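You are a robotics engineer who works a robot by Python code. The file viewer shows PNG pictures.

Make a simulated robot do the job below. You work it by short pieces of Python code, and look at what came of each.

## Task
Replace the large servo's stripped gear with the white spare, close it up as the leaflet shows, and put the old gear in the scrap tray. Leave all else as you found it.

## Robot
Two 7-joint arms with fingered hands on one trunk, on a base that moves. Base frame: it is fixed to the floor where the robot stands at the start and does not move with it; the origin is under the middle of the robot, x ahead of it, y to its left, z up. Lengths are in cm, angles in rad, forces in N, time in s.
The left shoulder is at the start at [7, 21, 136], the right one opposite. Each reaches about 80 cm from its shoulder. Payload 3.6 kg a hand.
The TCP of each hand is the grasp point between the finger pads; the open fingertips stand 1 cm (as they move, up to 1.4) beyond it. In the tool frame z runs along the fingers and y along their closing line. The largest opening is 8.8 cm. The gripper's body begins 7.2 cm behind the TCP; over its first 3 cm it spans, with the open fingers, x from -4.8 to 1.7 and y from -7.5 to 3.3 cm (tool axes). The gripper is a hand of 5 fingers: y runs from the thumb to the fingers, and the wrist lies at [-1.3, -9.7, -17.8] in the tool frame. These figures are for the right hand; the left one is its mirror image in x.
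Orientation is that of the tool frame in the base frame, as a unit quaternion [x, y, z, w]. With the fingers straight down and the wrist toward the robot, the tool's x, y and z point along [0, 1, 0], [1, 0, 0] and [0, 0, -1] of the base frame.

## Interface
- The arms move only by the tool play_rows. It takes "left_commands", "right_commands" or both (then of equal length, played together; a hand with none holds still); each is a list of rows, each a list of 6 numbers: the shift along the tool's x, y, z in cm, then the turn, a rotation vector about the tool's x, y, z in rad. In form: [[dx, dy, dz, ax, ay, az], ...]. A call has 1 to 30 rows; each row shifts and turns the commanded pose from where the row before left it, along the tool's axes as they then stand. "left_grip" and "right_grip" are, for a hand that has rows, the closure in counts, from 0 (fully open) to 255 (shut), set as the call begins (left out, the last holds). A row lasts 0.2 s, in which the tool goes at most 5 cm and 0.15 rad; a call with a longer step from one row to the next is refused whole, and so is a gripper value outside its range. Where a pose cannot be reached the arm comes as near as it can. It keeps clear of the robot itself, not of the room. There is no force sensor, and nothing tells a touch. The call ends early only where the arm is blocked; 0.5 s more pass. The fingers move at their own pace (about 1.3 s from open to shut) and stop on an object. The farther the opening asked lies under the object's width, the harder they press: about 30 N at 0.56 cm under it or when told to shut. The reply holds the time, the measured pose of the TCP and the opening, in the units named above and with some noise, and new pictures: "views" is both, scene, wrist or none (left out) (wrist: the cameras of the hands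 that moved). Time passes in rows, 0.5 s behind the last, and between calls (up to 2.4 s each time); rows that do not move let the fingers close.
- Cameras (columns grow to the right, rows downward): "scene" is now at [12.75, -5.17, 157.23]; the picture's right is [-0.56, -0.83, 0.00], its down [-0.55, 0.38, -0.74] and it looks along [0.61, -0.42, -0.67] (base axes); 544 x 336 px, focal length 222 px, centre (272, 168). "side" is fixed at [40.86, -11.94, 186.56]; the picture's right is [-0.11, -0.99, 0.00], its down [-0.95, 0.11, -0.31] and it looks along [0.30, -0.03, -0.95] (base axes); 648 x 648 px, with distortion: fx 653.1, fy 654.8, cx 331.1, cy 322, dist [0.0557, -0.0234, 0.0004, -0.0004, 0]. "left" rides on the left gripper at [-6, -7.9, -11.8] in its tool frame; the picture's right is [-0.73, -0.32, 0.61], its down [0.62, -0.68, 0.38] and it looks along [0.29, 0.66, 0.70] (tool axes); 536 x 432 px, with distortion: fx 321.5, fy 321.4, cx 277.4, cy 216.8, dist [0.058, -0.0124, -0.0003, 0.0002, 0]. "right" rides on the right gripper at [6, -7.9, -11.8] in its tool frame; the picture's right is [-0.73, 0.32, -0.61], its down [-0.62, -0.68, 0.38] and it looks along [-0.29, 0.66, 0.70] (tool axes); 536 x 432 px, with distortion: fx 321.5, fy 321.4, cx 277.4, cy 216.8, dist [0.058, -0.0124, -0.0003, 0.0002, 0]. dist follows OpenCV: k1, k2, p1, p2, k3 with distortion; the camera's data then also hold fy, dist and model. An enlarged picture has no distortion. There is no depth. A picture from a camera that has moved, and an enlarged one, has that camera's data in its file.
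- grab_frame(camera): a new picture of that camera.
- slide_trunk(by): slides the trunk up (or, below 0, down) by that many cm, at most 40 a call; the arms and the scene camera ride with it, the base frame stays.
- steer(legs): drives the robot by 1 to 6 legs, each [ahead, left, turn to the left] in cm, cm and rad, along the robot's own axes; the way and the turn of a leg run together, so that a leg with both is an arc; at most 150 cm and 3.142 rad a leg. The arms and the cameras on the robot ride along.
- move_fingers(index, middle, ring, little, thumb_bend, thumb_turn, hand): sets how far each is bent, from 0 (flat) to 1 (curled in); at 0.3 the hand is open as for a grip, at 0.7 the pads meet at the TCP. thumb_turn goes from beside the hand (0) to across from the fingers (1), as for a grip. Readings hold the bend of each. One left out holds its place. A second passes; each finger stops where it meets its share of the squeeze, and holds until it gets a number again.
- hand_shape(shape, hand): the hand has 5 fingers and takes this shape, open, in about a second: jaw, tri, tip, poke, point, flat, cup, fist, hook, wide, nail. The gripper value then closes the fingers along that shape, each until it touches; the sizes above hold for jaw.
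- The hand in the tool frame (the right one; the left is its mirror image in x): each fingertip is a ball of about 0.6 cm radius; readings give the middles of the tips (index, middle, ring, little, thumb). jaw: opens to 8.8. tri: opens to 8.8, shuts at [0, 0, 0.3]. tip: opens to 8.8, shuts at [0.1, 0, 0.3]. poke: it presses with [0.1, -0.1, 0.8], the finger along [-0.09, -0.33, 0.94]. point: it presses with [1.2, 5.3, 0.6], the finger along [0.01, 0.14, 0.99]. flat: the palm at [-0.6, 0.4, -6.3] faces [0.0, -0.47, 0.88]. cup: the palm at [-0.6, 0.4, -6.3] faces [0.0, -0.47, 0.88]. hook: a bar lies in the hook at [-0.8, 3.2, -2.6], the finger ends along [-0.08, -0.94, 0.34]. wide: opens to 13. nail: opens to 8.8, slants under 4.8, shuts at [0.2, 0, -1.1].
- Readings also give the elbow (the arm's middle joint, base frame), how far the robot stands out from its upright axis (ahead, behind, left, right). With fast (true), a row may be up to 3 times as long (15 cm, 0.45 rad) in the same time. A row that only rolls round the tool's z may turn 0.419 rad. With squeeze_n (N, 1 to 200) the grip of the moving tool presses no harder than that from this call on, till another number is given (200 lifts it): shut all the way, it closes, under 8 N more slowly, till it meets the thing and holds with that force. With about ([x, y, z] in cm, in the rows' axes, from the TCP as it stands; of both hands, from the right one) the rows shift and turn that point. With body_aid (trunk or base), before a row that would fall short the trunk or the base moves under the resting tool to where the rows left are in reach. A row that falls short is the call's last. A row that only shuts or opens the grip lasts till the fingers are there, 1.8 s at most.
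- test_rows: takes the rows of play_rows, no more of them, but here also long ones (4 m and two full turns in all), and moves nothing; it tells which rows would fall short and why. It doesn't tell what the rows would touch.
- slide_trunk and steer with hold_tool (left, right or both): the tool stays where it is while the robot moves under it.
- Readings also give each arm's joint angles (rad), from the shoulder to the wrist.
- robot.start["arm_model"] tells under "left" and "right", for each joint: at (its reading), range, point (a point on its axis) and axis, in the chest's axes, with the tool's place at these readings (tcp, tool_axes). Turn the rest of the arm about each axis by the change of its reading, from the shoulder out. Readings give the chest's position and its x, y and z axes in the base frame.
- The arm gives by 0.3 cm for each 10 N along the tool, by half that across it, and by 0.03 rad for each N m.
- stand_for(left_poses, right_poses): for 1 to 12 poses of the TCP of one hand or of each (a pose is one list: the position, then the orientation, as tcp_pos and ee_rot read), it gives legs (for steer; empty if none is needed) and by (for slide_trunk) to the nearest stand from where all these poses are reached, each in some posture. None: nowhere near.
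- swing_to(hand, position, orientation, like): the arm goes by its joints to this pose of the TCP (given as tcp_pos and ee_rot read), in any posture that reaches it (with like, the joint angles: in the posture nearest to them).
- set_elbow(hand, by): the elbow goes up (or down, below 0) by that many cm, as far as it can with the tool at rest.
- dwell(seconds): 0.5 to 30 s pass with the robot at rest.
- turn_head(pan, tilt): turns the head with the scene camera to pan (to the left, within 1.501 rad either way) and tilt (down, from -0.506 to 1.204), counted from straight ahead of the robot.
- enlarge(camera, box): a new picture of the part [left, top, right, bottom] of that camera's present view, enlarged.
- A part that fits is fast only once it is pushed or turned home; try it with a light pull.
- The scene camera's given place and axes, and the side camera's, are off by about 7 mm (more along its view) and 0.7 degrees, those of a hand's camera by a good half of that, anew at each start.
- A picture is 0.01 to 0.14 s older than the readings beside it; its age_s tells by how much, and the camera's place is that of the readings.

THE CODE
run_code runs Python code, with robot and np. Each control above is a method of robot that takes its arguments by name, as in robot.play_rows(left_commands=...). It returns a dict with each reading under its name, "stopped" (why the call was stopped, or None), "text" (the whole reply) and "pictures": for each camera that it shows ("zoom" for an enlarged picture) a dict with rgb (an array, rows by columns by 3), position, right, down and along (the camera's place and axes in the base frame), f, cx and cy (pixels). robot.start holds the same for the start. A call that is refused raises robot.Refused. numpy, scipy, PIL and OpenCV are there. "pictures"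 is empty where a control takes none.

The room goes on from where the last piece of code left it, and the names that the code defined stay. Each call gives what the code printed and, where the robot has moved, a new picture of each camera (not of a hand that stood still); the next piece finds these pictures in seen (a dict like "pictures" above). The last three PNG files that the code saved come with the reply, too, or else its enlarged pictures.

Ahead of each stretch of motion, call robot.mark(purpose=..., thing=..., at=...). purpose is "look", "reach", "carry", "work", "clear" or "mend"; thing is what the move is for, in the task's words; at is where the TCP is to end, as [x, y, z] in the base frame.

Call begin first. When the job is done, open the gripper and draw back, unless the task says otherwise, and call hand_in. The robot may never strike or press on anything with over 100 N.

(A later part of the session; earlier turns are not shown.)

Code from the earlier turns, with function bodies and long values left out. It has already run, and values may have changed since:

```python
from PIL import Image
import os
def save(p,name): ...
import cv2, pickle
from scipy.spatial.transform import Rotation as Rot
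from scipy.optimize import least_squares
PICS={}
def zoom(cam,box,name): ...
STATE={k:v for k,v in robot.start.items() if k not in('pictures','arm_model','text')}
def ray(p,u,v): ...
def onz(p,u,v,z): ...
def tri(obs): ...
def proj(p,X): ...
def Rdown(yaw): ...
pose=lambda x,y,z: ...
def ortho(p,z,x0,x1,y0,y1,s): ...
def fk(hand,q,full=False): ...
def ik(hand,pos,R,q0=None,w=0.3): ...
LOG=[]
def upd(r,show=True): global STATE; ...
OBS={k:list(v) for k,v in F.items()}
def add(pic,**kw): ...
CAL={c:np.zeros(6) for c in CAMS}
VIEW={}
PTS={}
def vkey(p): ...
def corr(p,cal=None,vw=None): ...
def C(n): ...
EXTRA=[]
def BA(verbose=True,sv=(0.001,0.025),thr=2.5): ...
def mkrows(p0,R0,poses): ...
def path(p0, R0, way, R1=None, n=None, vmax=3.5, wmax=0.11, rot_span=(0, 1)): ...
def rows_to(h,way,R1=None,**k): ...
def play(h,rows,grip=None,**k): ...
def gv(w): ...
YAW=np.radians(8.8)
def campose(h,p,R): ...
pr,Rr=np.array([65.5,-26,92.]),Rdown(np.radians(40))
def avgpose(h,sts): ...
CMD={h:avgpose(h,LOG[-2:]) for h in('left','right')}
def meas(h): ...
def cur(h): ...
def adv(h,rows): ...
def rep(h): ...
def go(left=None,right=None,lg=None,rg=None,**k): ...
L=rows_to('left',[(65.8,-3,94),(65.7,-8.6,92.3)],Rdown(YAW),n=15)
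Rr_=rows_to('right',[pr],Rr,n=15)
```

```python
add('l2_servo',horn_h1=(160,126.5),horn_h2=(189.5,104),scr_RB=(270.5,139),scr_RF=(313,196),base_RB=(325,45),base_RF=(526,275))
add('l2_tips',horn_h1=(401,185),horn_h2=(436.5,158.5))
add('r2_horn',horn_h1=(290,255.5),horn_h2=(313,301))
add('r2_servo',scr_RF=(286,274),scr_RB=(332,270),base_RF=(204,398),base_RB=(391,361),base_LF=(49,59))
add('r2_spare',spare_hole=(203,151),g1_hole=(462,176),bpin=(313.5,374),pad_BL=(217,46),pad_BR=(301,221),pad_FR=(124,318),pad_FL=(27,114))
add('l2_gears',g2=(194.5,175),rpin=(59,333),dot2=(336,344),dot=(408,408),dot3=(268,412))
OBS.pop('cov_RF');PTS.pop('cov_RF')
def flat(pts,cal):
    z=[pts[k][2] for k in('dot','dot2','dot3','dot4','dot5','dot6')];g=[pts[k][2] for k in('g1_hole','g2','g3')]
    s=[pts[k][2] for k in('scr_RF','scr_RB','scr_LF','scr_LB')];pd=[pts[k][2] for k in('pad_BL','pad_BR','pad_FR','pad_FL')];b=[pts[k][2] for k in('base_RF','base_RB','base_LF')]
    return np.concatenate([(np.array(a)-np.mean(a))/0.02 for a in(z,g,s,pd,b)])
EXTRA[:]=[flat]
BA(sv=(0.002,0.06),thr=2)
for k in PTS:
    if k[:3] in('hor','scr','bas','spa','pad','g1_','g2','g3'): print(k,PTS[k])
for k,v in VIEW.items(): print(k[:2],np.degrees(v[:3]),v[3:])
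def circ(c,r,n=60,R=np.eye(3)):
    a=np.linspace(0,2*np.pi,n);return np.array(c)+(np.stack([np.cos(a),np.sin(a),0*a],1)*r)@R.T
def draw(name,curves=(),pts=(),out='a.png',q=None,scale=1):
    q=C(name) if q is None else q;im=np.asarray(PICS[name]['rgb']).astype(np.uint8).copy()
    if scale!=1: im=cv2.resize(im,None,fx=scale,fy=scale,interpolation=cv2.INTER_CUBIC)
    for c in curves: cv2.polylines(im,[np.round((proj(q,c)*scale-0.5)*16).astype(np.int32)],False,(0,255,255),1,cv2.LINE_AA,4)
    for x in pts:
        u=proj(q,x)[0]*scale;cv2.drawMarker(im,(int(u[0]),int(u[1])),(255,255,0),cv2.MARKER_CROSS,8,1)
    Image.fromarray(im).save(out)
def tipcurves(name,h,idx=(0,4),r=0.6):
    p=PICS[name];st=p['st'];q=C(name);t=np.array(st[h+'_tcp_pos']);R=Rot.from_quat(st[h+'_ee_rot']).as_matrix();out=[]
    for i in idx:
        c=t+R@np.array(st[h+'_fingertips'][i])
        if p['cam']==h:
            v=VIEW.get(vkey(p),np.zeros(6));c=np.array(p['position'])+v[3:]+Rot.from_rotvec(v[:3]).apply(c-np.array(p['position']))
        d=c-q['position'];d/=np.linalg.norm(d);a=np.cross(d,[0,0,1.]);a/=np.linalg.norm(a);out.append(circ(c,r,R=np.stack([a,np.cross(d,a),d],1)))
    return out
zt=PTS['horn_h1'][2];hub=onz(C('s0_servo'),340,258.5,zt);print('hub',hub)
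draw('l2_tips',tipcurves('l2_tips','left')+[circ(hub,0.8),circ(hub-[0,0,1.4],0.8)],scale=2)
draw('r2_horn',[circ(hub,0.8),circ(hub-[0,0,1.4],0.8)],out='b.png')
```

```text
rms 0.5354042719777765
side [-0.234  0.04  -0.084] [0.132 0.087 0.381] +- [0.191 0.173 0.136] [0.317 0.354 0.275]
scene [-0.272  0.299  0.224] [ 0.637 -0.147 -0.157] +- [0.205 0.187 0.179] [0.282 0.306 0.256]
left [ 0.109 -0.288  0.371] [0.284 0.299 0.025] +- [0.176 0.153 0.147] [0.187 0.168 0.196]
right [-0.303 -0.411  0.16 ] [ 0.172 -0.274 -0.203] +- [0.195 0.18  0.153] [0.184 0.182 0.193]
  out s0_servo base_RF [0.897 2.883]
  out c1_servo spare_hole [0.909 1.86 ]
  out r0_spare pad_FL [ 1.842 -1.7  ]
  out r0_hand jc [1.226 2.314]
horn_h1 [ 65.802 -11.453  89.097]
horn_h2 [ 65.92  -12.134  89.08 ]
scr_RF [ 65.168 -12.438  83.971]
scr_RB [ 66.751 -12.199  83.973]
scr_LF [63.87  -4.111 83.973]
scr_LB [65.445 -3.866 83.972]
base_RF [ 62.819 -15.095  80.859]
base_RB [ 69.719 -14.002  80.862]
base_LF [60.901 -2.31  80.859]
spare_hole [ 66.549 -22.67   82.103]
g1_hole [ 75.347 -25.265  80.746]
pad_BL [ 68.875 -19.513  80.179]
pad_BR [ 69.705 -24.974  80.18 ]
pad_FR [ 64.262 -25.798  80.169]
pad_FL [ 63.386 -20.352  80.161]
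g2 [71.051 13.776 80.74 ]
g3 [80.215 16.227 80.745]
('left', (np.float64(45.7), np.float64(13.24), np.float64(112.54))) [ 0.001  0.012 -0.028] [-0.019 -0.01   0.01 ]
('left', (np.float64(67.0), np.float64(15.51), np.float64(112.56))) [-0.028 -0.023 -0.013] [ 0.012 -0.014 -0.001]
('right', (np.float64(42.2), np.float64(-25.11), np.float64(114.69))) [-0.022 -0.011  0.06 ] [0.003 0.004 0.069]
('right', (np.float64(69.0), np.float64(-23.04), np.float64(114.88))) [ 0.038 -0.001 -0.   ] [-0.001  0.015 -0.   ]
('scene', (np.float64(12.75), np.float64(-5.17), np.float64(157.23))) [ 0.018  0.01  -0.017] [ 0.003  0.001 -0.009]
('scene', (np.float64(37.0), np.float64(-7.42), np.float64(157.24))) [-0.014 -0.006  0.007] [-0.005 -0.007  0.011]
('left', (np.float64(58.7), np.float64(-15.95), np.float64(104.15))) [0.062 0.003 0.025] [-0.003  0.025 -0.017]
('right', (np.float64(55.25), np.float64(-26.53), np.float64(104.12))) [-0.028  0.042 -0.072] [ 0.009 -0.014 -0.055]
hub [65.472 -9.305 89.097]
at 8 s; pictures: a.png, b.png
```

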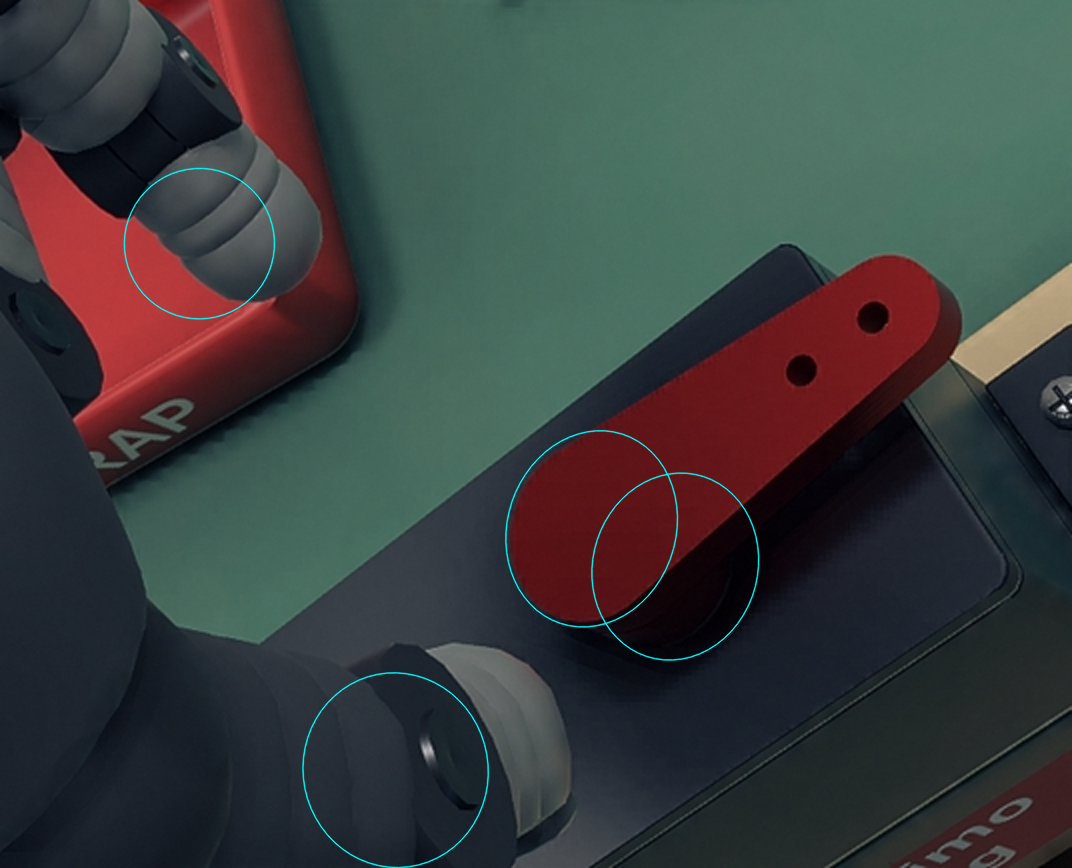

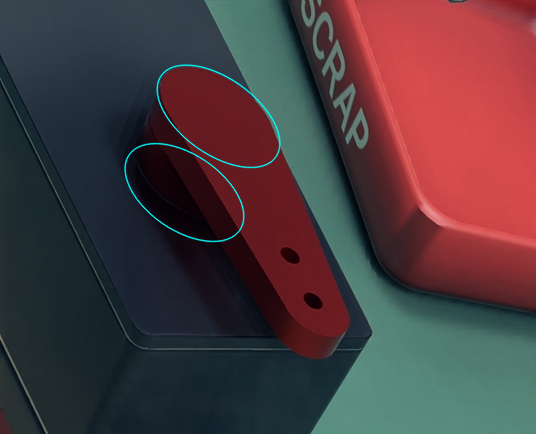

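```python
zoom('left',[228,200,318,272],'l2_index');zoom('left',[262,285,352,357],'l2_thumb')
zoom('right',[265,180,355,252],'r2_index');zoom('right',[180,360,270,432],'r2_thumb')
ims=[np.asarray(PICS[n]['rgb']) for n in('l2_index','l2_thumb','r2_index','r2_thumb')]
def gam(im,g=0.6): return (255*(np.asarray(im)/255.)**g).astype(np.uint8)
def nomtip(n,h,idx):
    p=PICS[n];st=p['st'];t=np.array(st[h+'_tcp_pos']);R=Rot.from_quat(st[h+'_ee_rot']).as_matrix();im=gam(p['rgb']).copy()
    for i in idx:
        c=t+R@np.array(st[h+'_fingertips'][i]);u=proj(p,c)[0];d=(c-p['position'])@p['along'];print(n,i,u,0.6*p['f']/d)
        cv2.circle(im,(int(u[0]),int(u[1])),int(0.6*p['f']/d),(0,255,255),1)
    return im
Image.fromarray(np.hstack([nomtip('l2_index','left',[0]),nomtip('l2_thumb','left',[4])])).save('a.png')
Image.fromarray(np.hstack([nomtip('r2_index','right',[0,1,2]),nomtip('r2_thumb','right',[4])])).save('b.png')
for n in('l2_index','l2_thumb','r2_index','r2_thumb'): os.remove(n+'.png')
```

```text
l2_index 0 [245.427 282.009] 68.31158347994727
l2_thumb 4 [226.385 267.002] 84.44389417862503
r2_index 0 [172.238 155.031] 61.85368687202898
r2_index 1 [263.889 246.959] 60.29260325717961
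r2_index 2 [376.251 314.873] 59.38331878634757
r2_thumb 4 [292.405 162.512] 95.88485943784102
at 8 s; pictures: a.png, b.png
```

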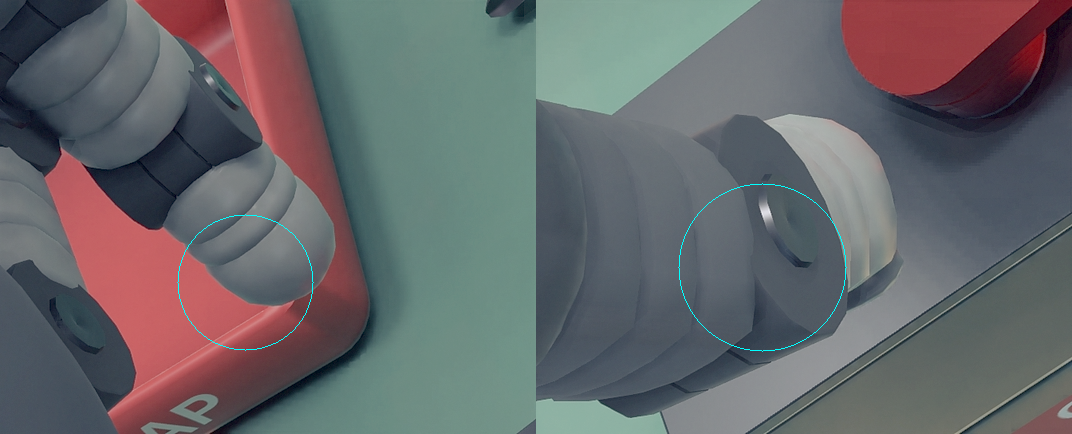

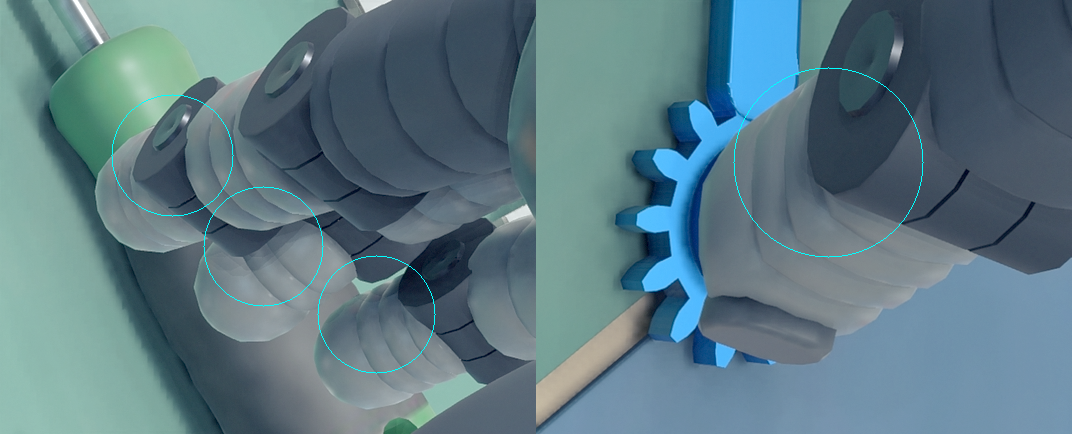

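```python
TIPOBS=[('l2_index','left',0,272,242,5),('l2_thumb','left',4,278,205,12),('r2_index','right',0,156,192,5),('r2_index','right',1,257,281,5),('r2_index','right',2,375,350,5),('r2_thumb','right',4,255,225,14)]
def tipres(pts,cal):
    out=[]
    for n,h,i,u,v,s in TIPOBS:
        p=PICS[n];st=p['st'];t=np.array(st[h+'_tcp_pos']);R=Rot.from_quat(st[h+'_ee_rot']).as_matrix()
        c=t+R@np.array(st[h+'_fingertips'][i]);q=corr(p,cal[p['cam']],np.zeros(6) if p['cam']==h else None)
        out+=list((proj(q,c)[0]-[u,v])/s)
    return np.array(out)
EXTRA[:]=[flat,tipres]
BA(sv=(0.002,0.06),thr=2)
print(tipres(PTS,CAL))
for k in PTS:
    if k[:3] in('hor','scr','bas','spa','pad','g1_','g2','g3'): print(k,PTS[k])
for k,v in VIEW.items(): print(k[:2],np.degrees(v[:3]),v[3:])
zt=PTS['horn_h1'][2];hub=onz(C('s0_servo'),340,258.5,zt);print('hub',hub)
zoom('right',[165,0,255,72],'r2_ltip')
draw('r2_ltip',tipcurves('r2_ltip','left'),out='b.png')
draw('l2_tips',tipcurves('l2_tips','left')+[circ(hub,0.8),circ(hub-[0,0,1.1],0.8)],scale=2)
```

```text
rms 0.5437502255809624
side [-0.323 -0.097 -0.121] [ 0.117 -0.158  0.116] +- [0.188 0.164 0.121] [0.314 0.34  0.183]
scene [-0.358  0.206  0.21 ] [ 0.523 -0.369 -0.348] +- [0.204 0.181 0.169] [0.274 0.269 0.203]
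left [ 0.003 -0.325  0.376] [-0.107  0.343 -0.014] +- [0.172 0.152 0.134] [0.059 0.06  0.125]
right [-0.195 -0.598  0.204] [ 0.27  -0.452 -0.242] +- [0.19  0.172 0.131] [0.067 0.072 0.114]
  out s0_servo base_RF [1.248 2.901]
  out c1_servo spare_hole [0.919 1.867]
  out r0_spare pad_FL [ 1.727 -1.65 ]
  out r0_hand jc [1.299 2.489]
[-0.54   0.218 -1.817  1.036  1.528  0.604 -0.345  0.671 -1.57   0.096  1.849 -1.474]
horn_h1 [ 65.859 -11.198  89.269]
horn_h2 [ 65.979 -11.88   89.25 ]
scr_RF [ 65.215 -12.181  84.144]
scr_RB [ 66.799 -11.941  84.146]
scr_LF [63.909 -3.841 84.147]
scr_LB [65.485 -3.595 84.146]
base_RF [ 62.858 -14.843  81.044]
base_RB [ 69.759 -13.738  81.047]
base_LF [60.923 -2.033 81.048]
spare_hole [ 66.61  -22.417  82.253]
g1_hole [ 75.415 -24.995  80.888]
pad_BL [ 68.931 -19.247  80.332]
pad_BR [ 69.764 -24.711  80.332]
pad_FR [ 64.321 -25.546  80.321]
pad_FL [ 63.44  -20.097  80.313]
g2 [71.088 14.101 80.885]
g3 [80.266 16.569 80.888]
('left', (np.float64(45.7), np.float64(13.24), np.float64(112.54))) [-0.034  0.055 -0.047] [-0.043 -0.029  0.008]
('left', (np.float64(67.0), np.float64(15.51), np.float64(112.56))) [-0.042 -0.047 -0.019] [ 0.027 -0.02  -0.007]
('right', (np.float64(42.2), np.float64(-25.11), np.float64(114.69))) [-0.016  0.02   0.094] [-0.04   0.029  0.102]
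('right', (np.float64(69.0), np.float64(-23.04), np.float64(114.88))) [0.096 0.013 0.011] [-0.011  0.043  0.003]
('scene', (np.float64(12.75), np.float64(-5.17), np.float64(157.23))) [ 0.011  0.024 -0.022] [-0.001  0.001 -0.008]
('scene', (np.float64(37.0), np.float64(-7.42), np.float64(157.24))) [-0.003 -0.017  0.013] [-0.001 -0.005  0.013]
('left', (np.float64(58.7), np.float64(-15.95), np.float64(104.15))) [ 0.02  -0.005  0.001] [ 0.032 -0.044 -0.053]
('right', (np.float64(55.25), np.float64(-26.53), np.float64(104.12))) [ 0.007 -0.029 -0.063] [ 0.033  0.026 -0.04 ]
hub [65.526 -9.051 89.269]
at 8 s; pictures: r2_ltip.png, b.png, a.png
```

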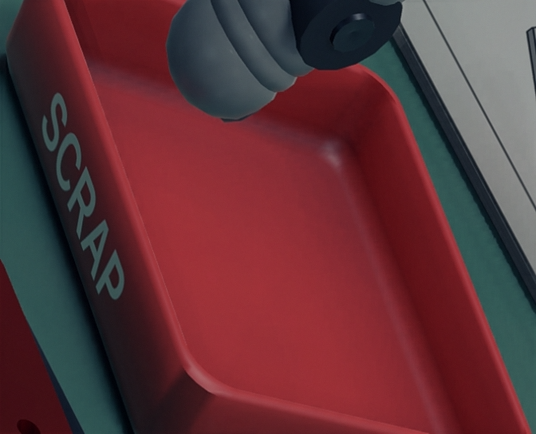

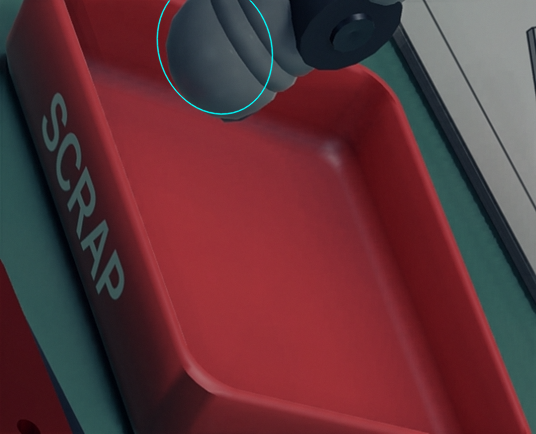

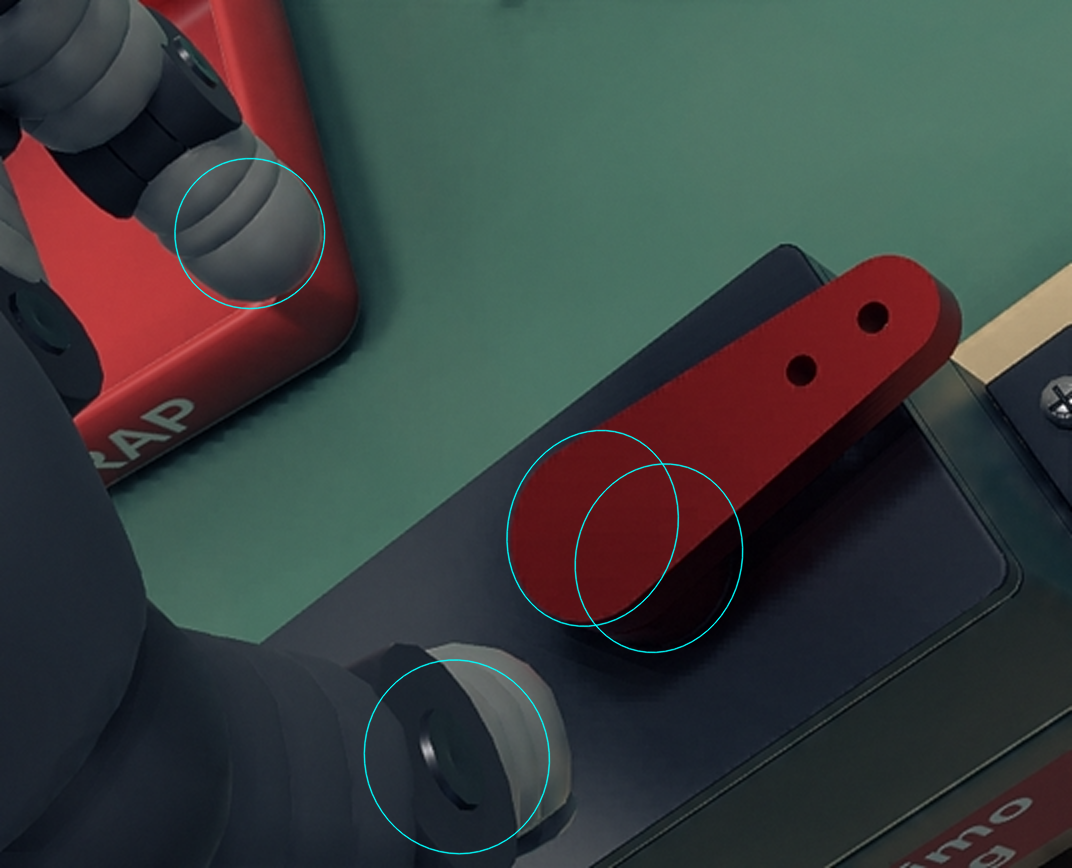

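```python
TIPOBS.append(('r2_ltip','left',0,222,52,6))
def setframe():
    global SO,SU,SW,YAW
    Rm=(PTS['scr_RF']+PTS['scr_RB'])/2;Lm=(PTS['scr_LF']+PTS['scr_LB'])/2;SO=(Rm+Lm)/2
    SU=Rm-Lm;SU[2]=0;SU/=np.linalg.norm(SU);SW=np.cross([0,0,1.],SU);YAW=np.arctan2(SW[1],SW[0]);print('frame',SO,np.degrees(YAW))
def S(u,w,z): return SO+u*SU+w*SW+np.array([0,0,z])
def toS(X): d=np.array(X)-SO;return np.array([d@SU,d@SW,d[2]])
BA(sv=(0.002,0.06),verbose=False);setframe()
add('l2_tips',covRB=(394,120.5),covRF=(508,286));add('r2_horn',covRB=(372,334),covRF=(139,335));add('s0_servo',covRB=(417,181.5),covRF=(451,313))
for k in('covRB','covRF'):
    X,e=tri([(C(n),u,v) for n,u,v in OBS[k]]);print(k,X,toS(X),e)
hub=onz(C('s0_servo'),340,258.5,PTS['horn_h1'][2]);print(hub,toS(hub),toS(PTS['horn_h1']),toS(PTS['horn_h2']))
def rect(u,w,z,u0=0): return np.array([S(u0+a*u,b*w,z) for a,b in[(-1,-1),(1,-1),(1,1),(-1,1),(-1,-1)]])
zc=3.85
cv=[rect(3.6,1.8,zc),rect(3.6,1.8,0.1),circ(hub,0.77),circ(hub-[0,0,1.0],0.77)]
for n,o in(('l2_servo','a.png'),('r2_servo','b.png')):
    PICS[n+'g']=dict(PICS[n]);PICS[n+'g']['rgb']=gam(PICS[n]['rgb']);draw(n+'g',cv,out=o,scale=2)
```

```text
frame [65.32  -7.893 84.172] 8.92921485601483
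covRB [ 67.602 -11.166  88.052] [3.588 1.746 3.88 ] [0.016, 0.028, 0.043]
covRF [ 64.102 -11.733  88.025] [ 3.605 -1.799  3.853] [0.034, 0.001, 0.033]
[65.494 -9.054 89.296] [ 1.174 -0.008  5.123] [ 3.346 -0.013  5.123] [ 4.037 -0.     5.105]
at 8 s; pictures: a.png, b.png
```

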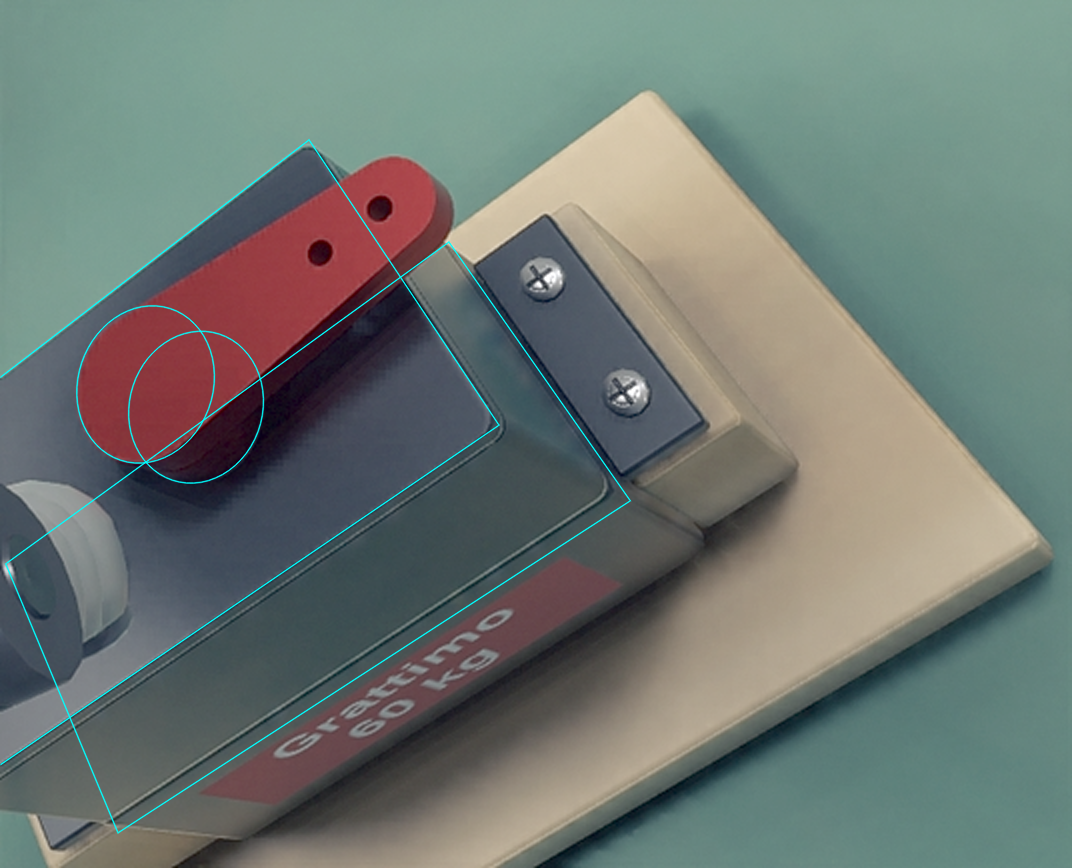

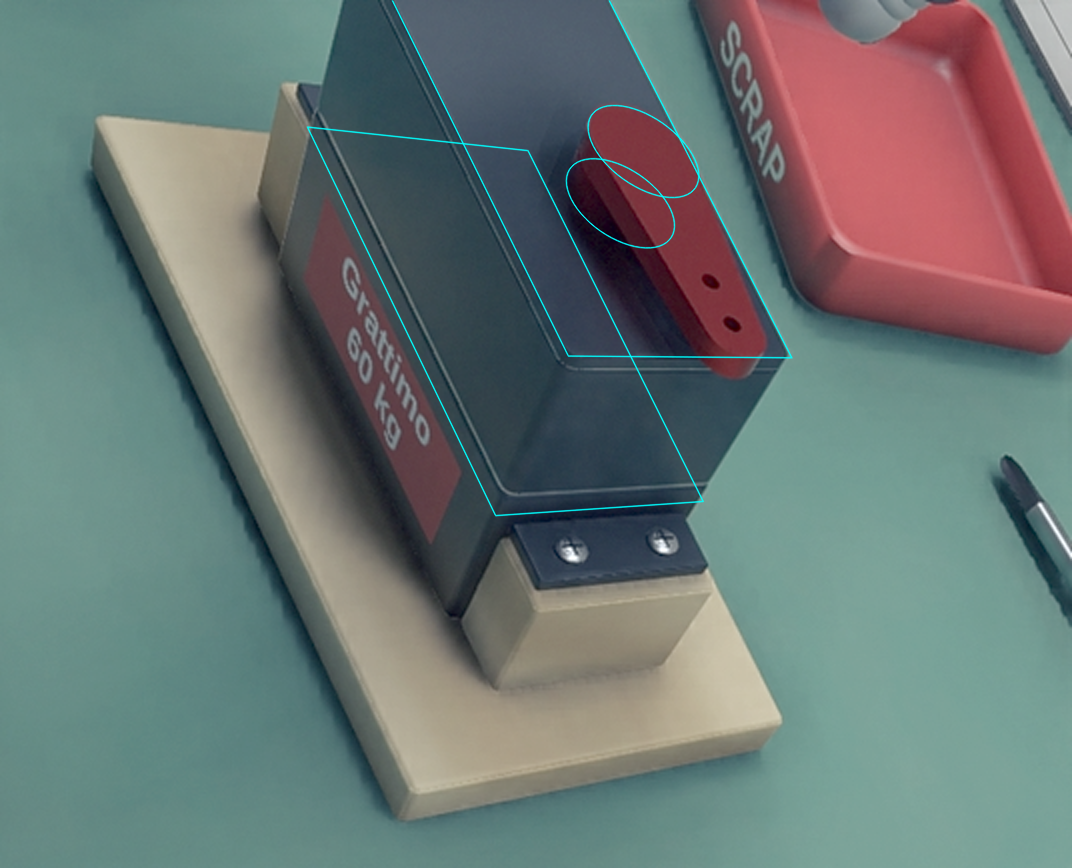

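```python
def toolpose(name):
    p=PICS[name];h=p['cam'];st=p['st'];v=VIEW.get(vkey(p),np.zeros(6));Rv=Rot.from_rotvec(v[:3]).as_matrix()
    t=np.array(st[h+'_tcp_pos']);R=Rot.from_quat(st[h+'_ee_rot']).as_matrix();c=np.array(p['position'])
    return c+v[3:]+Rv@(t-c),Rv@R
CMD['left']=toolpose('l2_servo');CMD['right']=toolpose('r2_servo');print(CMD)
Rh=Rdown(YAW)
tg=np.r_[hub[:2],89.17]-Rh@np.array([0.05,-0.05,0]);print(tg)
r=go(left=rows_to('left',[tg+[0,0,1.5],tg],Rh,n=5),lg=gv(2.9))
zoom('left',[235,205,400,338],'l3_tips');zoom('right',[90,0,240,120],'r3_horn')
```

```text
{'left': (array([65.525, -8.66 , 92.431]), array([[-0.155,  0.988,  0.001],
       [ 0.988,  0.155,  0.002],
       [ 0.002,  0.002, -1.   ]])), 'right': (array([ 65.437, -26.031,  92.126]), array([[-0.64 ,  0.769, -0.002],
       [ 0.769,  0.64 , -0.001],
       [ 0.001, -0.002, -1.   ]]))}
[65.551 -9.095 89.17 ]
left t 9.7 tcp [65.59 -9.13 89.33] yaw 8.76 meas-cmd [ 0.039 -0.035  0.16 ] [-0.174  0.149 -0.169] w 2.65
   q [1.002, -0.028, -1.939, 1.478, 0.351, -1.386, 1.904] tips [[0.02, 1.95, 0.34], [0.66, -0.3, -4.03], [2.06, -0.63, -4.59], [3.1, -0.74, -5.23], [-0.02, -2.16, 0.35]] bend [0.56, 0.93, 0.95, 0.96, 0.57, 1.0]
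["left joints allow a turn about the tool's z of: [1.571, -0.524]"]
at 10 s; pictures: scene, left, side, l3_tips.png, r3_horn.png
```

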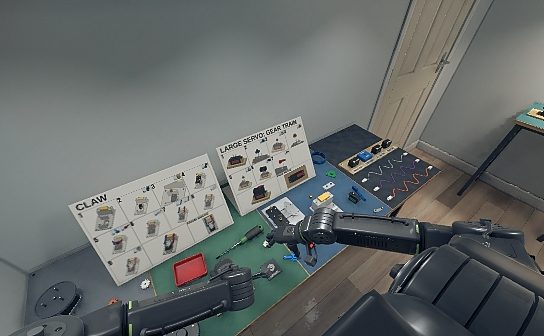

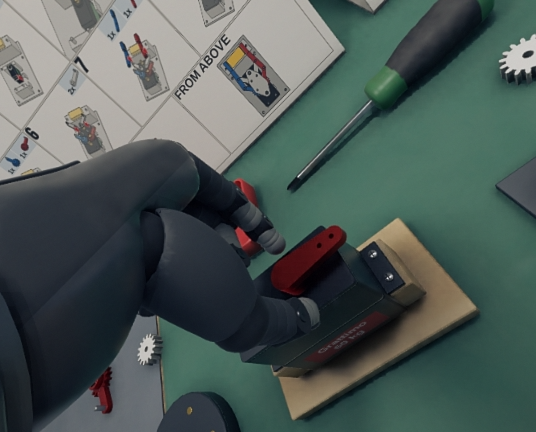

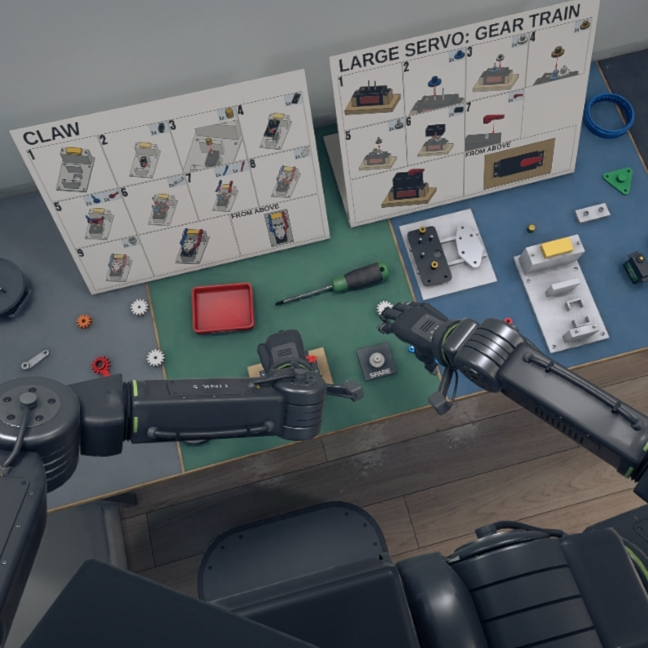

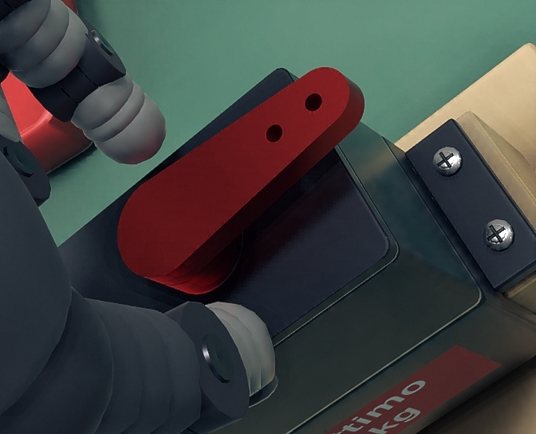

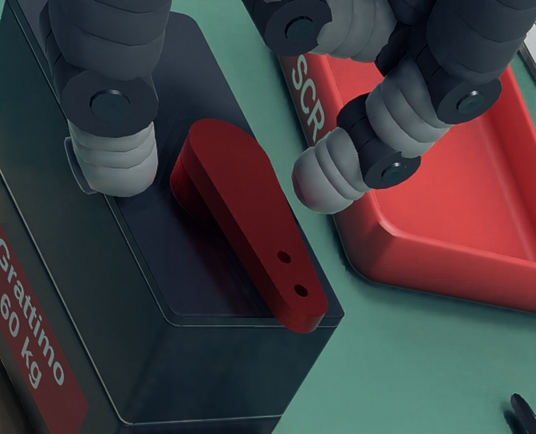

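```python
def locate(name,sv=(0.002,0.06),show=True,**kw):
    p=PICS[name]
    if kw: add(name,**kw)
    key=vkey(p);ob=[(PICS[n],PTS[k],u,v) for k,o in OBS.items() if k in PTS for n,u,v in o if vkey(PICS[n])==key]
    def f(x): return np.concatenate([proj(corr(pp,None,x),X)[0]-[u,v] for pp,X,u,v in ob]+[x[:3]/sv[0],x[3:]/sv[1]])
    s=least_squares(f,np.zeros(6),loss='soft_l1',f_scale=2);VIEW[key]=s.x
    if show: print('loc',name,np.degrees(s.x[:3]),s.x[3:],'res',s.fun[:-6].round(1))
    return toolpose(name)
tp=locate('l3_tips',horn_h1=(275,133),horn_h2=(313.5,102),scr_RB=(447,160),scr_RF=(499,234.5),covRB=(283,67))
print(tp)
add('r3_horn',horn_h1=(284.5,258),horn_h2=(301,291))
print(proj(C('r3_horn'),[PTS['horn_h1'],PTS['horn_h2']]))
X,e=tri([(C('l3_tips'),129,127),(C('r3_horn'),327,178)]);print('index',toS(X),e)
X,e=tri([(C('l3_tips'),230,348),(C('r3_horn'),118,157)]);print('thumb',toS(X),e)
for i in(0,4): print(toS(tp[0]+tp[1]@STATE['left_fingertips'][i]))
```

```text
loc l3_tips [-0.029 -0.003 -0.085] [ 0.086 -0.165  0.016] res [-0.2 -0.5  0.5 -0.7 -0.6  0.4  0.5  0.6]
(array([65.687, -9.311, 89.343]), array([[-0.151,  0.989, -0.003],
       [ 0.989,  0.151, -0.004],
       [-0.003, -0.003, -1.   ]]))
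[[286.696 257.492]
 [303.462 290.926]]
index [1.245 1.946 4.903] [0.021, 0.021]
thumb [ 1.314 -2.132  4.955] [0.034, 0.034]
[1.447 2.091 4.825]
[ 1.469 -2.019  4.827]
at 10 s; pictures: none, as the robot has not moved
```

```python
for n in['l0_full','r0_full','l0_tray','r0_servo','l1_gears','r1_jig','l2_servo','l2_tips','l2_index','r2_servo','r2_index','l3_tips','r3_horn']:
    p=PICS[n];h=p['cam'];st=p['st'];t=np.array(st[h+'_tcp_pos']);R=Rot.from_quat(st[h+'_ee_rot']).as_matrix()
    print(n,p['position'],R.T@(p['position']-t),R.T@p['along'],R.T@p['right'])
for h in('left','right'):
    p=seen.get(h) or robot.grab_frame(camera=h)['pictures'][h];print(h,p['position'],p['along'])
    p=robot.grab_frame(camera=h)['pictures'][h];print(h,p['position'],p['along'])
```

```text
l0_full [ 45.7   13.24 112.54] [ -5.903  -7.807 -11.787] [0.29  0.658 0.695] [-0.726 -0.322  0.608]
r0_full [ 42.2  -25.11 114.69] [  5.937  -7.817 -11.841] [-0.291  0.658  0.695] [-0.725  0.322 -0.609]
l0_tray [ 45.7   13.24 112.54] [ -5.903  -7.807 -11.787] [0.29  0.658 0.695] [-0.726 -0.322  0.608]
r0_servo [ 42.2  -25.11 114.69] [  5.937  -7.817 -11.841] [-0.291  0.658  0.695] [-0.725  0.322 -0.609]
l1_gears [ 67.    15.51 112.56] [ -5.972  -7.856 -11.738] [0.287 0.659 0.695] [-0.726 -0.323  0.607]
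r1_jig [ 69.   -23.04 114.88] [  5.82   -7.871 -11.98 ] [-0.287  0.658  0.697] [-0.727  0.324 -0.605]
l2_servo [ 58.7  -15.95 104.15] [ -6.162  -7.835 -11.69 ] [0.29  0.657 0.696] [-0.725 -0.324  0.608]
l2_tips [ 58.7  -15.95 104.15] [ -6.162  -7.835 -11.69 ] [0.29  0.657 0.696] [-0.725 -0.324  0.608]
l2_index [ 58.7  -15.95 104.15] [ -6.162  -7.835 -11.69 ] [0.29  0.657 0.696] [-0.725 -0.324  0.608]
r2_servo [ 55.25 -26.53 104.12] [  6.139  -8.125 -11.933] [-0.289  0.658  0.695] [-0.725  0.323 -0.608]
r2_index [ 55.25 -26.53 104.12] [  6.139  -8.125 -11.933] [-0.289  0.658  0.695] [-0.725  0.323 -0.608]
l3_tips [ 58.71 -16.1  100.94] [ -5.871  -7.896 -11.571] [0.291 0.656 0.697] [-0.726 -0.323  0.608]
r3_horn [ 55.24 -26.56 104.11] [  6.132  -8.131 -11.923] [-0.289  0.659  0.695] [-0.725  0.323 -0.608]
left [ 58.71 -16.1  100.94] [ 0.602  0.386 -0.699]
left [ 58.71 -16.1  100.94] [ 0.602  0.386 -0.699]
right [ 55.24 -26.56 104.11] [ 0.689  0.199 -0.697]
right [ 55.24 -26.56 104.11] [ 0.689  0.199 -0.697]
at 10 s; pictures: none, as the robot has not moved
```

```python
def orth(M): U,_,Vt=np.linalg.svd(M);return U@Vt
MR={'right':orth(np.array([[-0.7255,0.323,-0.608],[-0.6238,-0.681,0.383],[-0.2896,0.6575,0.6956]]).T)}
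MR['left']=orth(np.array([[-0.7255,-0.323,0.608],[0.6238,-0.681,0.383],[0.2896,0.6575,0.6956]]).T)
MP={'right':np.array([6.0,-7.9,-11.8]),'left':np.array([-6.0,-7.9,-11.8])}
print(np.linalg.det(MR['left']),np.linalg.det(MR['right']))
def toolpose(name,vw=None):
    p=PICS[name];h=p['cam'];q=corr(p,np.zeros(6),vw);Rc=np.array([q['right'],q['down'],q['along']]).T
    R=Rc@MR[h].T;return q['position']-R@MP[h],R
def toolcam(name,cal=None):   # the picture's camera in its own tool frame
    p=PICS[name];h=p['cam'];q=dict(p);q['position']=MP[h];q['right'],q['down'],q['along']=MR[h].T
    return corr(q,cal,np.zeros(6))
TIPOBS=[t for t in TIPOBS if t[0]!='r2_ltip']+[('l3_tips','left',0,129,127,3),('l3_tips','left',4,230,348,8)]
def tipres(pts,cal):
    out=[]
    for n,h,i,u,v,s in TIPOBS:
        out+=list((proj(toolcam(n,cal[h]),np.array(PICS[n]['st'][h+'_fingertips'][i]))[0]-[u,v])/s)
    return np.array(out)
def tipcurves(name,h,idx=(0,4),r=0.6):
    q=C(name);t,R=toolpose(name);out=[]
    for i in idx:
        c=t+R@np.array(PICS[name]['st'][h+'_fingertips'][i]);d=c-q['position'];d/=np.linalg.norm(d);a=np.cross(d,[0,0,1.]);a/=np.linalg.norm(a);out.append(circ(c,r,R=np.stack([a,np.cross(d,a),d],1)))
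    return out
def cross(pts,cal):
    # left index seen by the right camera, in terms of the located left camera
    return np.zeros(1)
EXTRA[:]=[flat,tipres]
OBS['covRB']=[o for o in OBS['covRB']];
add('l3_tips',idx3=(129,127));add('r3_horn',idx3=(327,178))
def idxres(pts,cal):
    n='l3_tips';q=corr(PICS[n],cal['left']);qt=toolcam(n,cal['left'])
    X=np.array([q['right'],q['down'],q['along']])@(pts['idx3']-q['position']);Y=np.array([qt['right'],qt['down'],qt['along']])@(np.array(PICS[n]['st']['left_fingertips'][0])-qt['position'])
    return (X[2]-Y[2])/0.1
EXTRA.append(idxres)
BA(sv=(0.002,0.08),thr=2);setframe();print(tipres(PTS,CAL),idxres(PTS,CAL))
for k,v in VIEW.items(): print(k[:2],np.degrees(v[:3]),v[3:])
hub=onz(C('s0_servo'),340,258.5,PTS['horn_h1'][2]);print(hub,toS(hub),toS(PTS['covRB']))
tp=toolpose('l3_tips');print(tp[0],toS(tp[0]),toS(PTS['idx3']))
for i in(0,4): print(toS(tp[0]+tp[1]@STATE['left_fingertips'][i]))
```

```text
1.0000000000000007 1.0000000000000007
rms 0.5574940696066872
side [-0.318  0.001 -0.125] [-0.014 -0.094  0.269] +- [0.185 0.164 0.122] [0.31  0.33  0.185]
scene [-0.297  0.273  0.189] [ 0.467 -0.2   -0.283] +- [0.203 0.183 0.169] [0.275 0.271 0.204]
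left [ 0.03  -0.342  0.452] [ 0.06   0.296 -0.024] +- [0.169 0.15  0.133] [0.051 0.056 0.108]
right [-0.317 -0.581  0.084] [ 0.206 -0.469 -0.193] +- [0.187 0.17  0.128] [0.064 0.069 0.091]
  out s0_servo base_RF [1.066 3.056]
  out s0_servo covRB [-0.857  2.058]
  out c1_servo spare_hole [0.922 1.839]
  out r0_spare pad_FL [ 1.708 -1.781]
  out r0_hand jc [1.349 2.354]
frame [65.334 -7.939 84.025] 8.942678555756675
[-0.437 -0.78  -1.847  0.255  1.23  -0.174 -0.346  0.214 -1.216 -0.12   0.845  0.258  0.595  0.612  0.278  0.77 ] -0.03986350419687312
('left', (np.float64(45.7), np.float64(13.24), np.float64(112.54))) [ 0.003  0.042 -0.012] [-0.041 -0.01   0.001]
('left', (np.float64(67.0), np.float64(15.51), np.float64(112.56))) [-0.016 -0.009  0.001] [ 0.017 -0.009 -0.023]
('right', (np.float64(42.2), np.float64(-25.11), np.float64(114.69))) [-0.038 -0.004  0.083] [-0.038  0.028  0.12 ]
('right', (np.float64(69.0), np.float64(-23.04), np.float64(114.88))) [ 0.067  0.017 -0.   ] [-0.021  0.055  0.003]
('scene', (np.float64(12.75), np.float64(-5.17), np.float64(157.23))) [ 0.01   0.02  -0.016] [ 0.     0.002 -0.014]
('scene', (np.float64(37.0), np.float64(-7.42), np.float64(157.24))) [-0.004 -0.013  0.007] [-0.004 -0.009  0.02 ]
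('left', (np.float64(58.7), np.float64(-15.95), np.float64(104.15))) [ 0.002 -0.009  0.04 ] [ 0.     0.055 -0.077]
('right', (np.float64(55.25), np.float64(-26.53), np.float64(104.12))) [ 0.019  0.01  -0.104] [ 0.039  0.003 -0.061]
('left', (np.float64(58.71), np.float64(-16.1), np.float64(100.94))) [ 0.018 -0.027 -0.056] [ 0.029 -0.109  0.05 ]
('right', (np.float64(55.24), np.float64(-26.56), np.float64(104.11))) [-0.043  0.009  0.005] [ 0.033 -0.009 -0.018]
[65.507 -9.094 89.145] [ 1.168 -0.009  5.121] [3.579 1.727 3.879]
[65.58  -9.099 89.144] [1.184 0.062 5.12 ] [1.169 2.049 4.814]
[1.17  2.011 4.771]
[ 1.199 -2.099  4.779]
at 10 s; pictures: none, as the robot has not moved
```

```python
CMD['left']=toolpose('l3_tips')
r=go(left=[[0]*6],lg=255,squeeze_n=15)
zoom('left',[235,205,400,338],'l4_tips');zoom('right',[20,0,240,190],'r4_servo')
robot.mark(purpose='work',thing='servo horn',at=list(CMD['left'][0]+[0,0,0.7]))
r=go(left=[[0,0,-0.2,0,0,0],[0,0,-0.25,0,0,0],[0,0,-0.25,0,0,0]])
zoom('left',[235,205,400,338],'l5_tips');zoom('right',[20,0,240,190],'r5_servo')
Image.fromarray(np.vstack([np.hstack([gam(PICS[a]['rgb'],0.7),gam(PICS[b]['rgb'],0.7)]) for a,b in(('l4_tips','l5_tips'),('r4_servo','r5_servo'))])).save('a.png')
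for n in('l4_tips','l5_tips','r4_servo','r5_servo'): os.remove(n+'.png')
```

```text
left t 11.4 tcp [65.6  -9.16 89.32] yaw 8.76 meas-cmd [ 0.02  -0.061  0.176] [-0.124 -0.011 -0.035] w 0.73
   q [1.002, -0.026, -1.939, 1.48, 0.351, -1.384, 1.904] tips [[-0.11, 0.9, 0.35], [0.7, -0.29, -4.6], [2.13, -0.62, -5.08], [2.96, -0.71, -5.57], [-0.02, -1.17, 0.18]] bend [0.66, 0.98, 0.99, 1.0, 0.64, 1.0]
["left joints allow a turn about the tool's z of: [1.571, -0.524]"]
left t 12.6 tcp [65.38 -8.99 89.85] yaw 8.76 meas-cmd [-0.203  0.108  0.006] [-0.124 -0.011 -0.035] w 0.67
   q [1.012, -0.021, -1.929, 1.499, 0.358, -1.398, 1.899] tips [[-0.09, 0.75, 0.4], [0.78, -0.22, -4.98], [2.11, -0.47, -5.42], [3.1, -0.49, -5.97], [-0.03, -1.27, 0.25]] bend [0.66, 1.0, 1.0, 1.0, 0.64, 1.0]
["left joints allow a turn about the tool's z of: [1.571, -0.524]"]
at 13 s; pictures: scene, left, side, a.png
```

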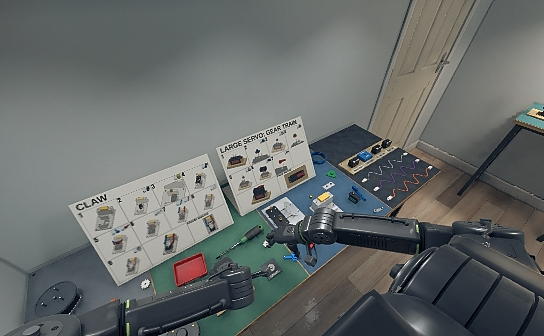

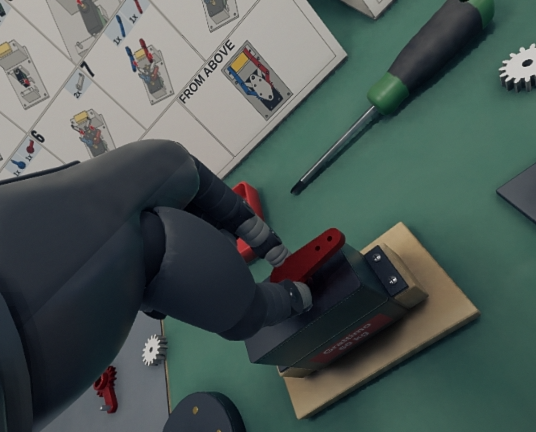

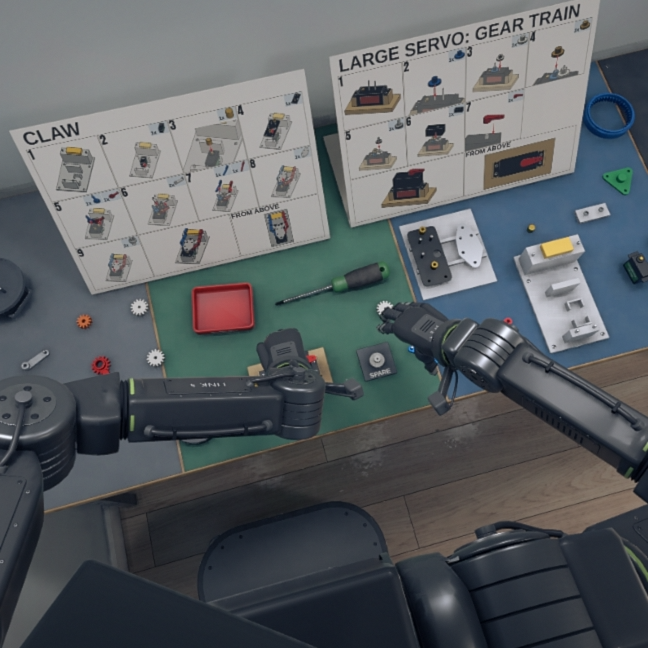

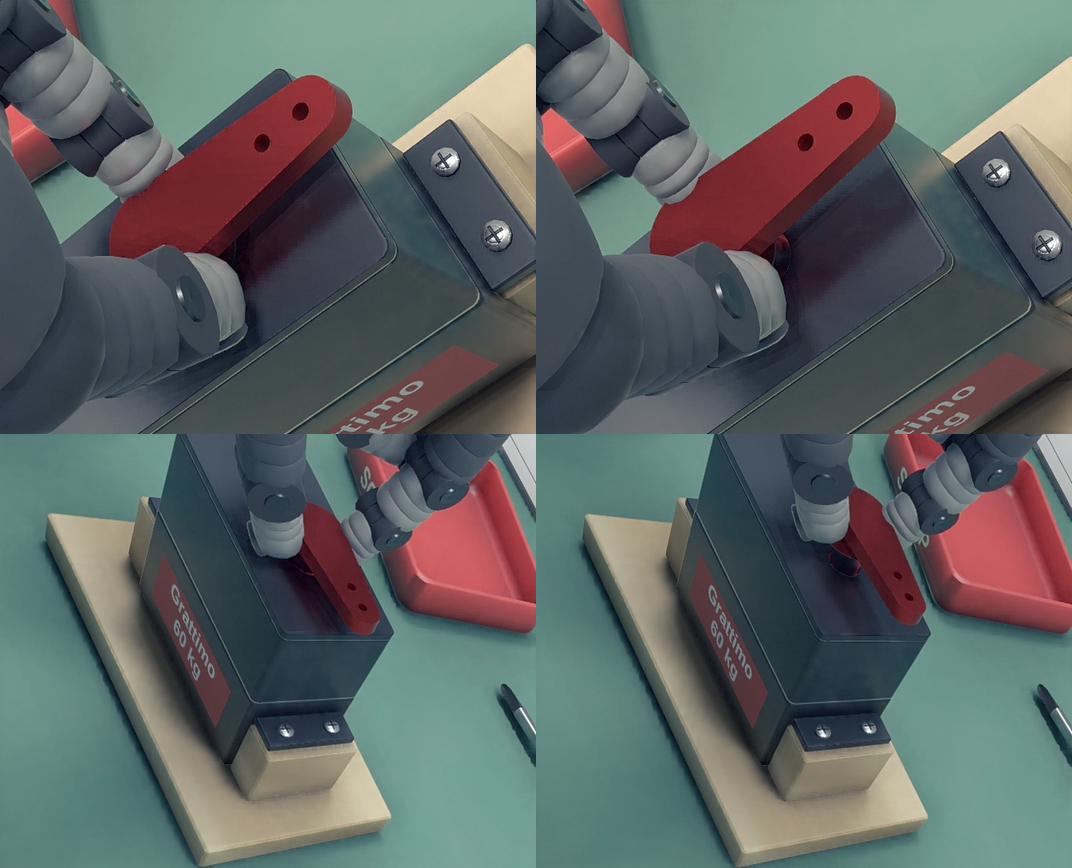

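```python
def chest():
    return np.array(STATE['chest position']),np.array(STATE['chest axes']).T
def ikw(h,p,R,q0=None):
    c,Rc=chest();return ik(h,Rc.T@(p-c),Rc.T@R,q0)
def campose(h,p,R):
    p0=robot.start['pictures'][h];q={k:v for k,v in p0.items() if k!='rgb'};q['cam']=h
    q['position']=p+R@MP[h];q['right'],q['down'],q['along']=(R@MR[h]).T;return corr(q,None,np.zeros(6))
T0=S(0.5,0,2.5)
for yw,tilt,p in[(-60,20,(62,12,88.5)),(-65,20,(64,12,88.5)),(-65,25,(64,11,89)),(-70,25,(65,11,89)),(-55,25,(62,11,89))]:
    R=Rdown(np.radians(yw))@Rot.from_rotvec([-np.radians(tilt),0,0]).as_matrix();p=np.array(p,float)
    q=campose('left',p,R);d=T0-q['position']
    print(yw,tilt,'z',R[:,2],'cam',q['position'],'dist',round(np.linalg.norm(d),1),'elev',round(np.degrees(np.arcsin(-d[2]/np.linalg.norm(d)))),'az',round(np.degrees(np.arctan2(d@SU,d@SW))),proj(q,[T0,S(0.5,0,7),S(-4.2,-0.8,0),S(4.2,0.8,0)]).round().tolist(),ikw('left',p,R))
print(robot.grab_frame(camera='left')['pictures']['left']['position'])
print(locate('l4_tips',scr_RB=(445,161),scr_RF=(496,236),covRB=(281,68))[0],locate('l5_tips',scr_RB=(460,172),scr_RF=(510.5,244))[0])
```

```text
-60 20 z [ 0.171 -0.296 -0.94 ] cam [51.102 19.145 96.68 ] dist 32.7 elev 18 az 72 [[331.0, 103.0], [300.0, 65.0], [354.0, 144.0], [342.0, 109.0]] (array([-0.099,  0.256, -0.122,  1.655,  1.188, -1.114, -1.31 ]), np.float64(0.014522246205605969))
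-65 20 z [ 0.145 -0.31  -0.94 ] cam [53.767 20.067 96.68 ] dist 32.4 elev 18 az 77 [[333.0, 103.0], [301.0, 65.0], [360.0, 141.0], [341.0, 112.0]] (array([ 0.006,  0.216, -0.104,  1.544,  1.187, -1.224, -1.388]), np.float64(0.013902956203337362))
-65 25 z [ 0.179 -0.383 -0.906] cam [53.484 19.673 96.135] dist 32.0 elev 17 az 76 [[346.0, 126.0], [315.0, 88.0], [372.0, 164.0], [355.0, 134.0]] (array([-0.01 ,  0.155, -0.038,  1.526,  1.231, -1.258, -1.47 ]), np.float64(0.014251689034911124))
-70 25 z [ 0.145 -0.397 -0.906] cam [55.28  20.557 96.135] dist 32.2 elev 17 az 80 [[340.0, 131.0], [309.0, 94.0], [369.0, 165.0], [347.0, 140.0]] (array([ 0.071,  0.141, -0.031,  1.435,  1.229, -1.348, -1.529]), np.float64(0.014115653945895245))
-55 25 z [ 0.242 -0.346 -0.906] cam [50.138 17.715 96.135] dist 31.8 elev 18 az 69 [[359.0, 115.0], [328.0, 76.0], [379.0, 159.0], [372.0, 121.0]] (array([-0.161,  0.197, -0.073,  1.682,  1.224, -1.049, -1.348]), np.float64(0.015876217565556832))
[ 58.75 -16.04 101.85]
loc l4_tips [-0.074  0.005 -0.028] [ 0.01  -0.072 -0.059] res [-0.2 -0.9  0.   0.4  0.5  0.3]
loc l5_tips [-0.127  0.07  -0.036] [-0.048 -0.138 -0.039] res [ 0.2  0.2  0.3 -0.2]
[65.533 -9.152 89.228] [65.523 -9.135 89.914]
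at 13 s; pictures: none, as the robot has not moved
```

```python
HORN_POSE=toolpose('l4_tips')
PARK=(np.array([63,10.5,89.]),Rdown(np.radians(-62))@Rot.from_rotvec([-np.radians(25),0,0]).as_matrix())
CMD['left']=toolpose('l5_tips');p0=CMD['left'][0]
L=mkrows(*CMD['left'],path(*CMD['left'],[p0+[0,0,2.2],(64.5,0,92),PARK[0]],PARK[1],n=21,rot_span=(0.12,1)))
print(np.abs(np.array(L)[:,3:]).max(),np.linalg.norm(np.array(L)[:,3:],axis=1).max())
t=robot.test_rows(left_commands=L);print(t['text'])
if 'every row is in reach' in t['text']:
    robot.mark(purpose='carry',thing='servo horn',at=list(PARK[0]))
    r=go(left=L)
    zoom('left',[235,205,400,338],'l6_tips');zoom('left',[290,70,430,183],'l6_servo');zoom('right',[20,0,240,190],'r6_servo')
```

```text
0.09869334762512617 0.10553545752972508
every row is in reach
left fingertips at the last pose, as now bent (base frame): [[63.4, 9.8, 89.0], [62.6, 12.9, 93.4], [63.6, 14.0, 93.7], [64.4, 14.7, 94.2], [62.5, 11.6, 88.3]]
STOPPED stopped in row 17 (left hand): the arm was blocked; the commanded pose is now the measured one
left t 16.3 tcp [63.74  6.16 90.35] yaw -45.14 meas-cmd [ 0.74 -4.34  1.35] [ 2.761  5.256 15.789] w 0.7
   q [1.077, 0.717, -2.089, 1.792, -0.773, -0.372, 1.967] tips [[-0.09, 0.75, 0.4], [0.78, -0.22, -4.98], [2.11, -0.33, -5.49], [3.07, -0.44, -6.05], [0.17, -1.24, 0.21]] bend [0.67, 1.0, 1.0, 1.0, 0.64, 1.0]
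["left joints allow a turn about the tool's z of: [4.887, -1.396]", 'stopped in row 17 (left hand): the arm was blocked; the commanded pose is now the measured one']
at 16 s; pictures: scene, left, side, l6_tips.png, l6_servo.png, r6_servo.png
```

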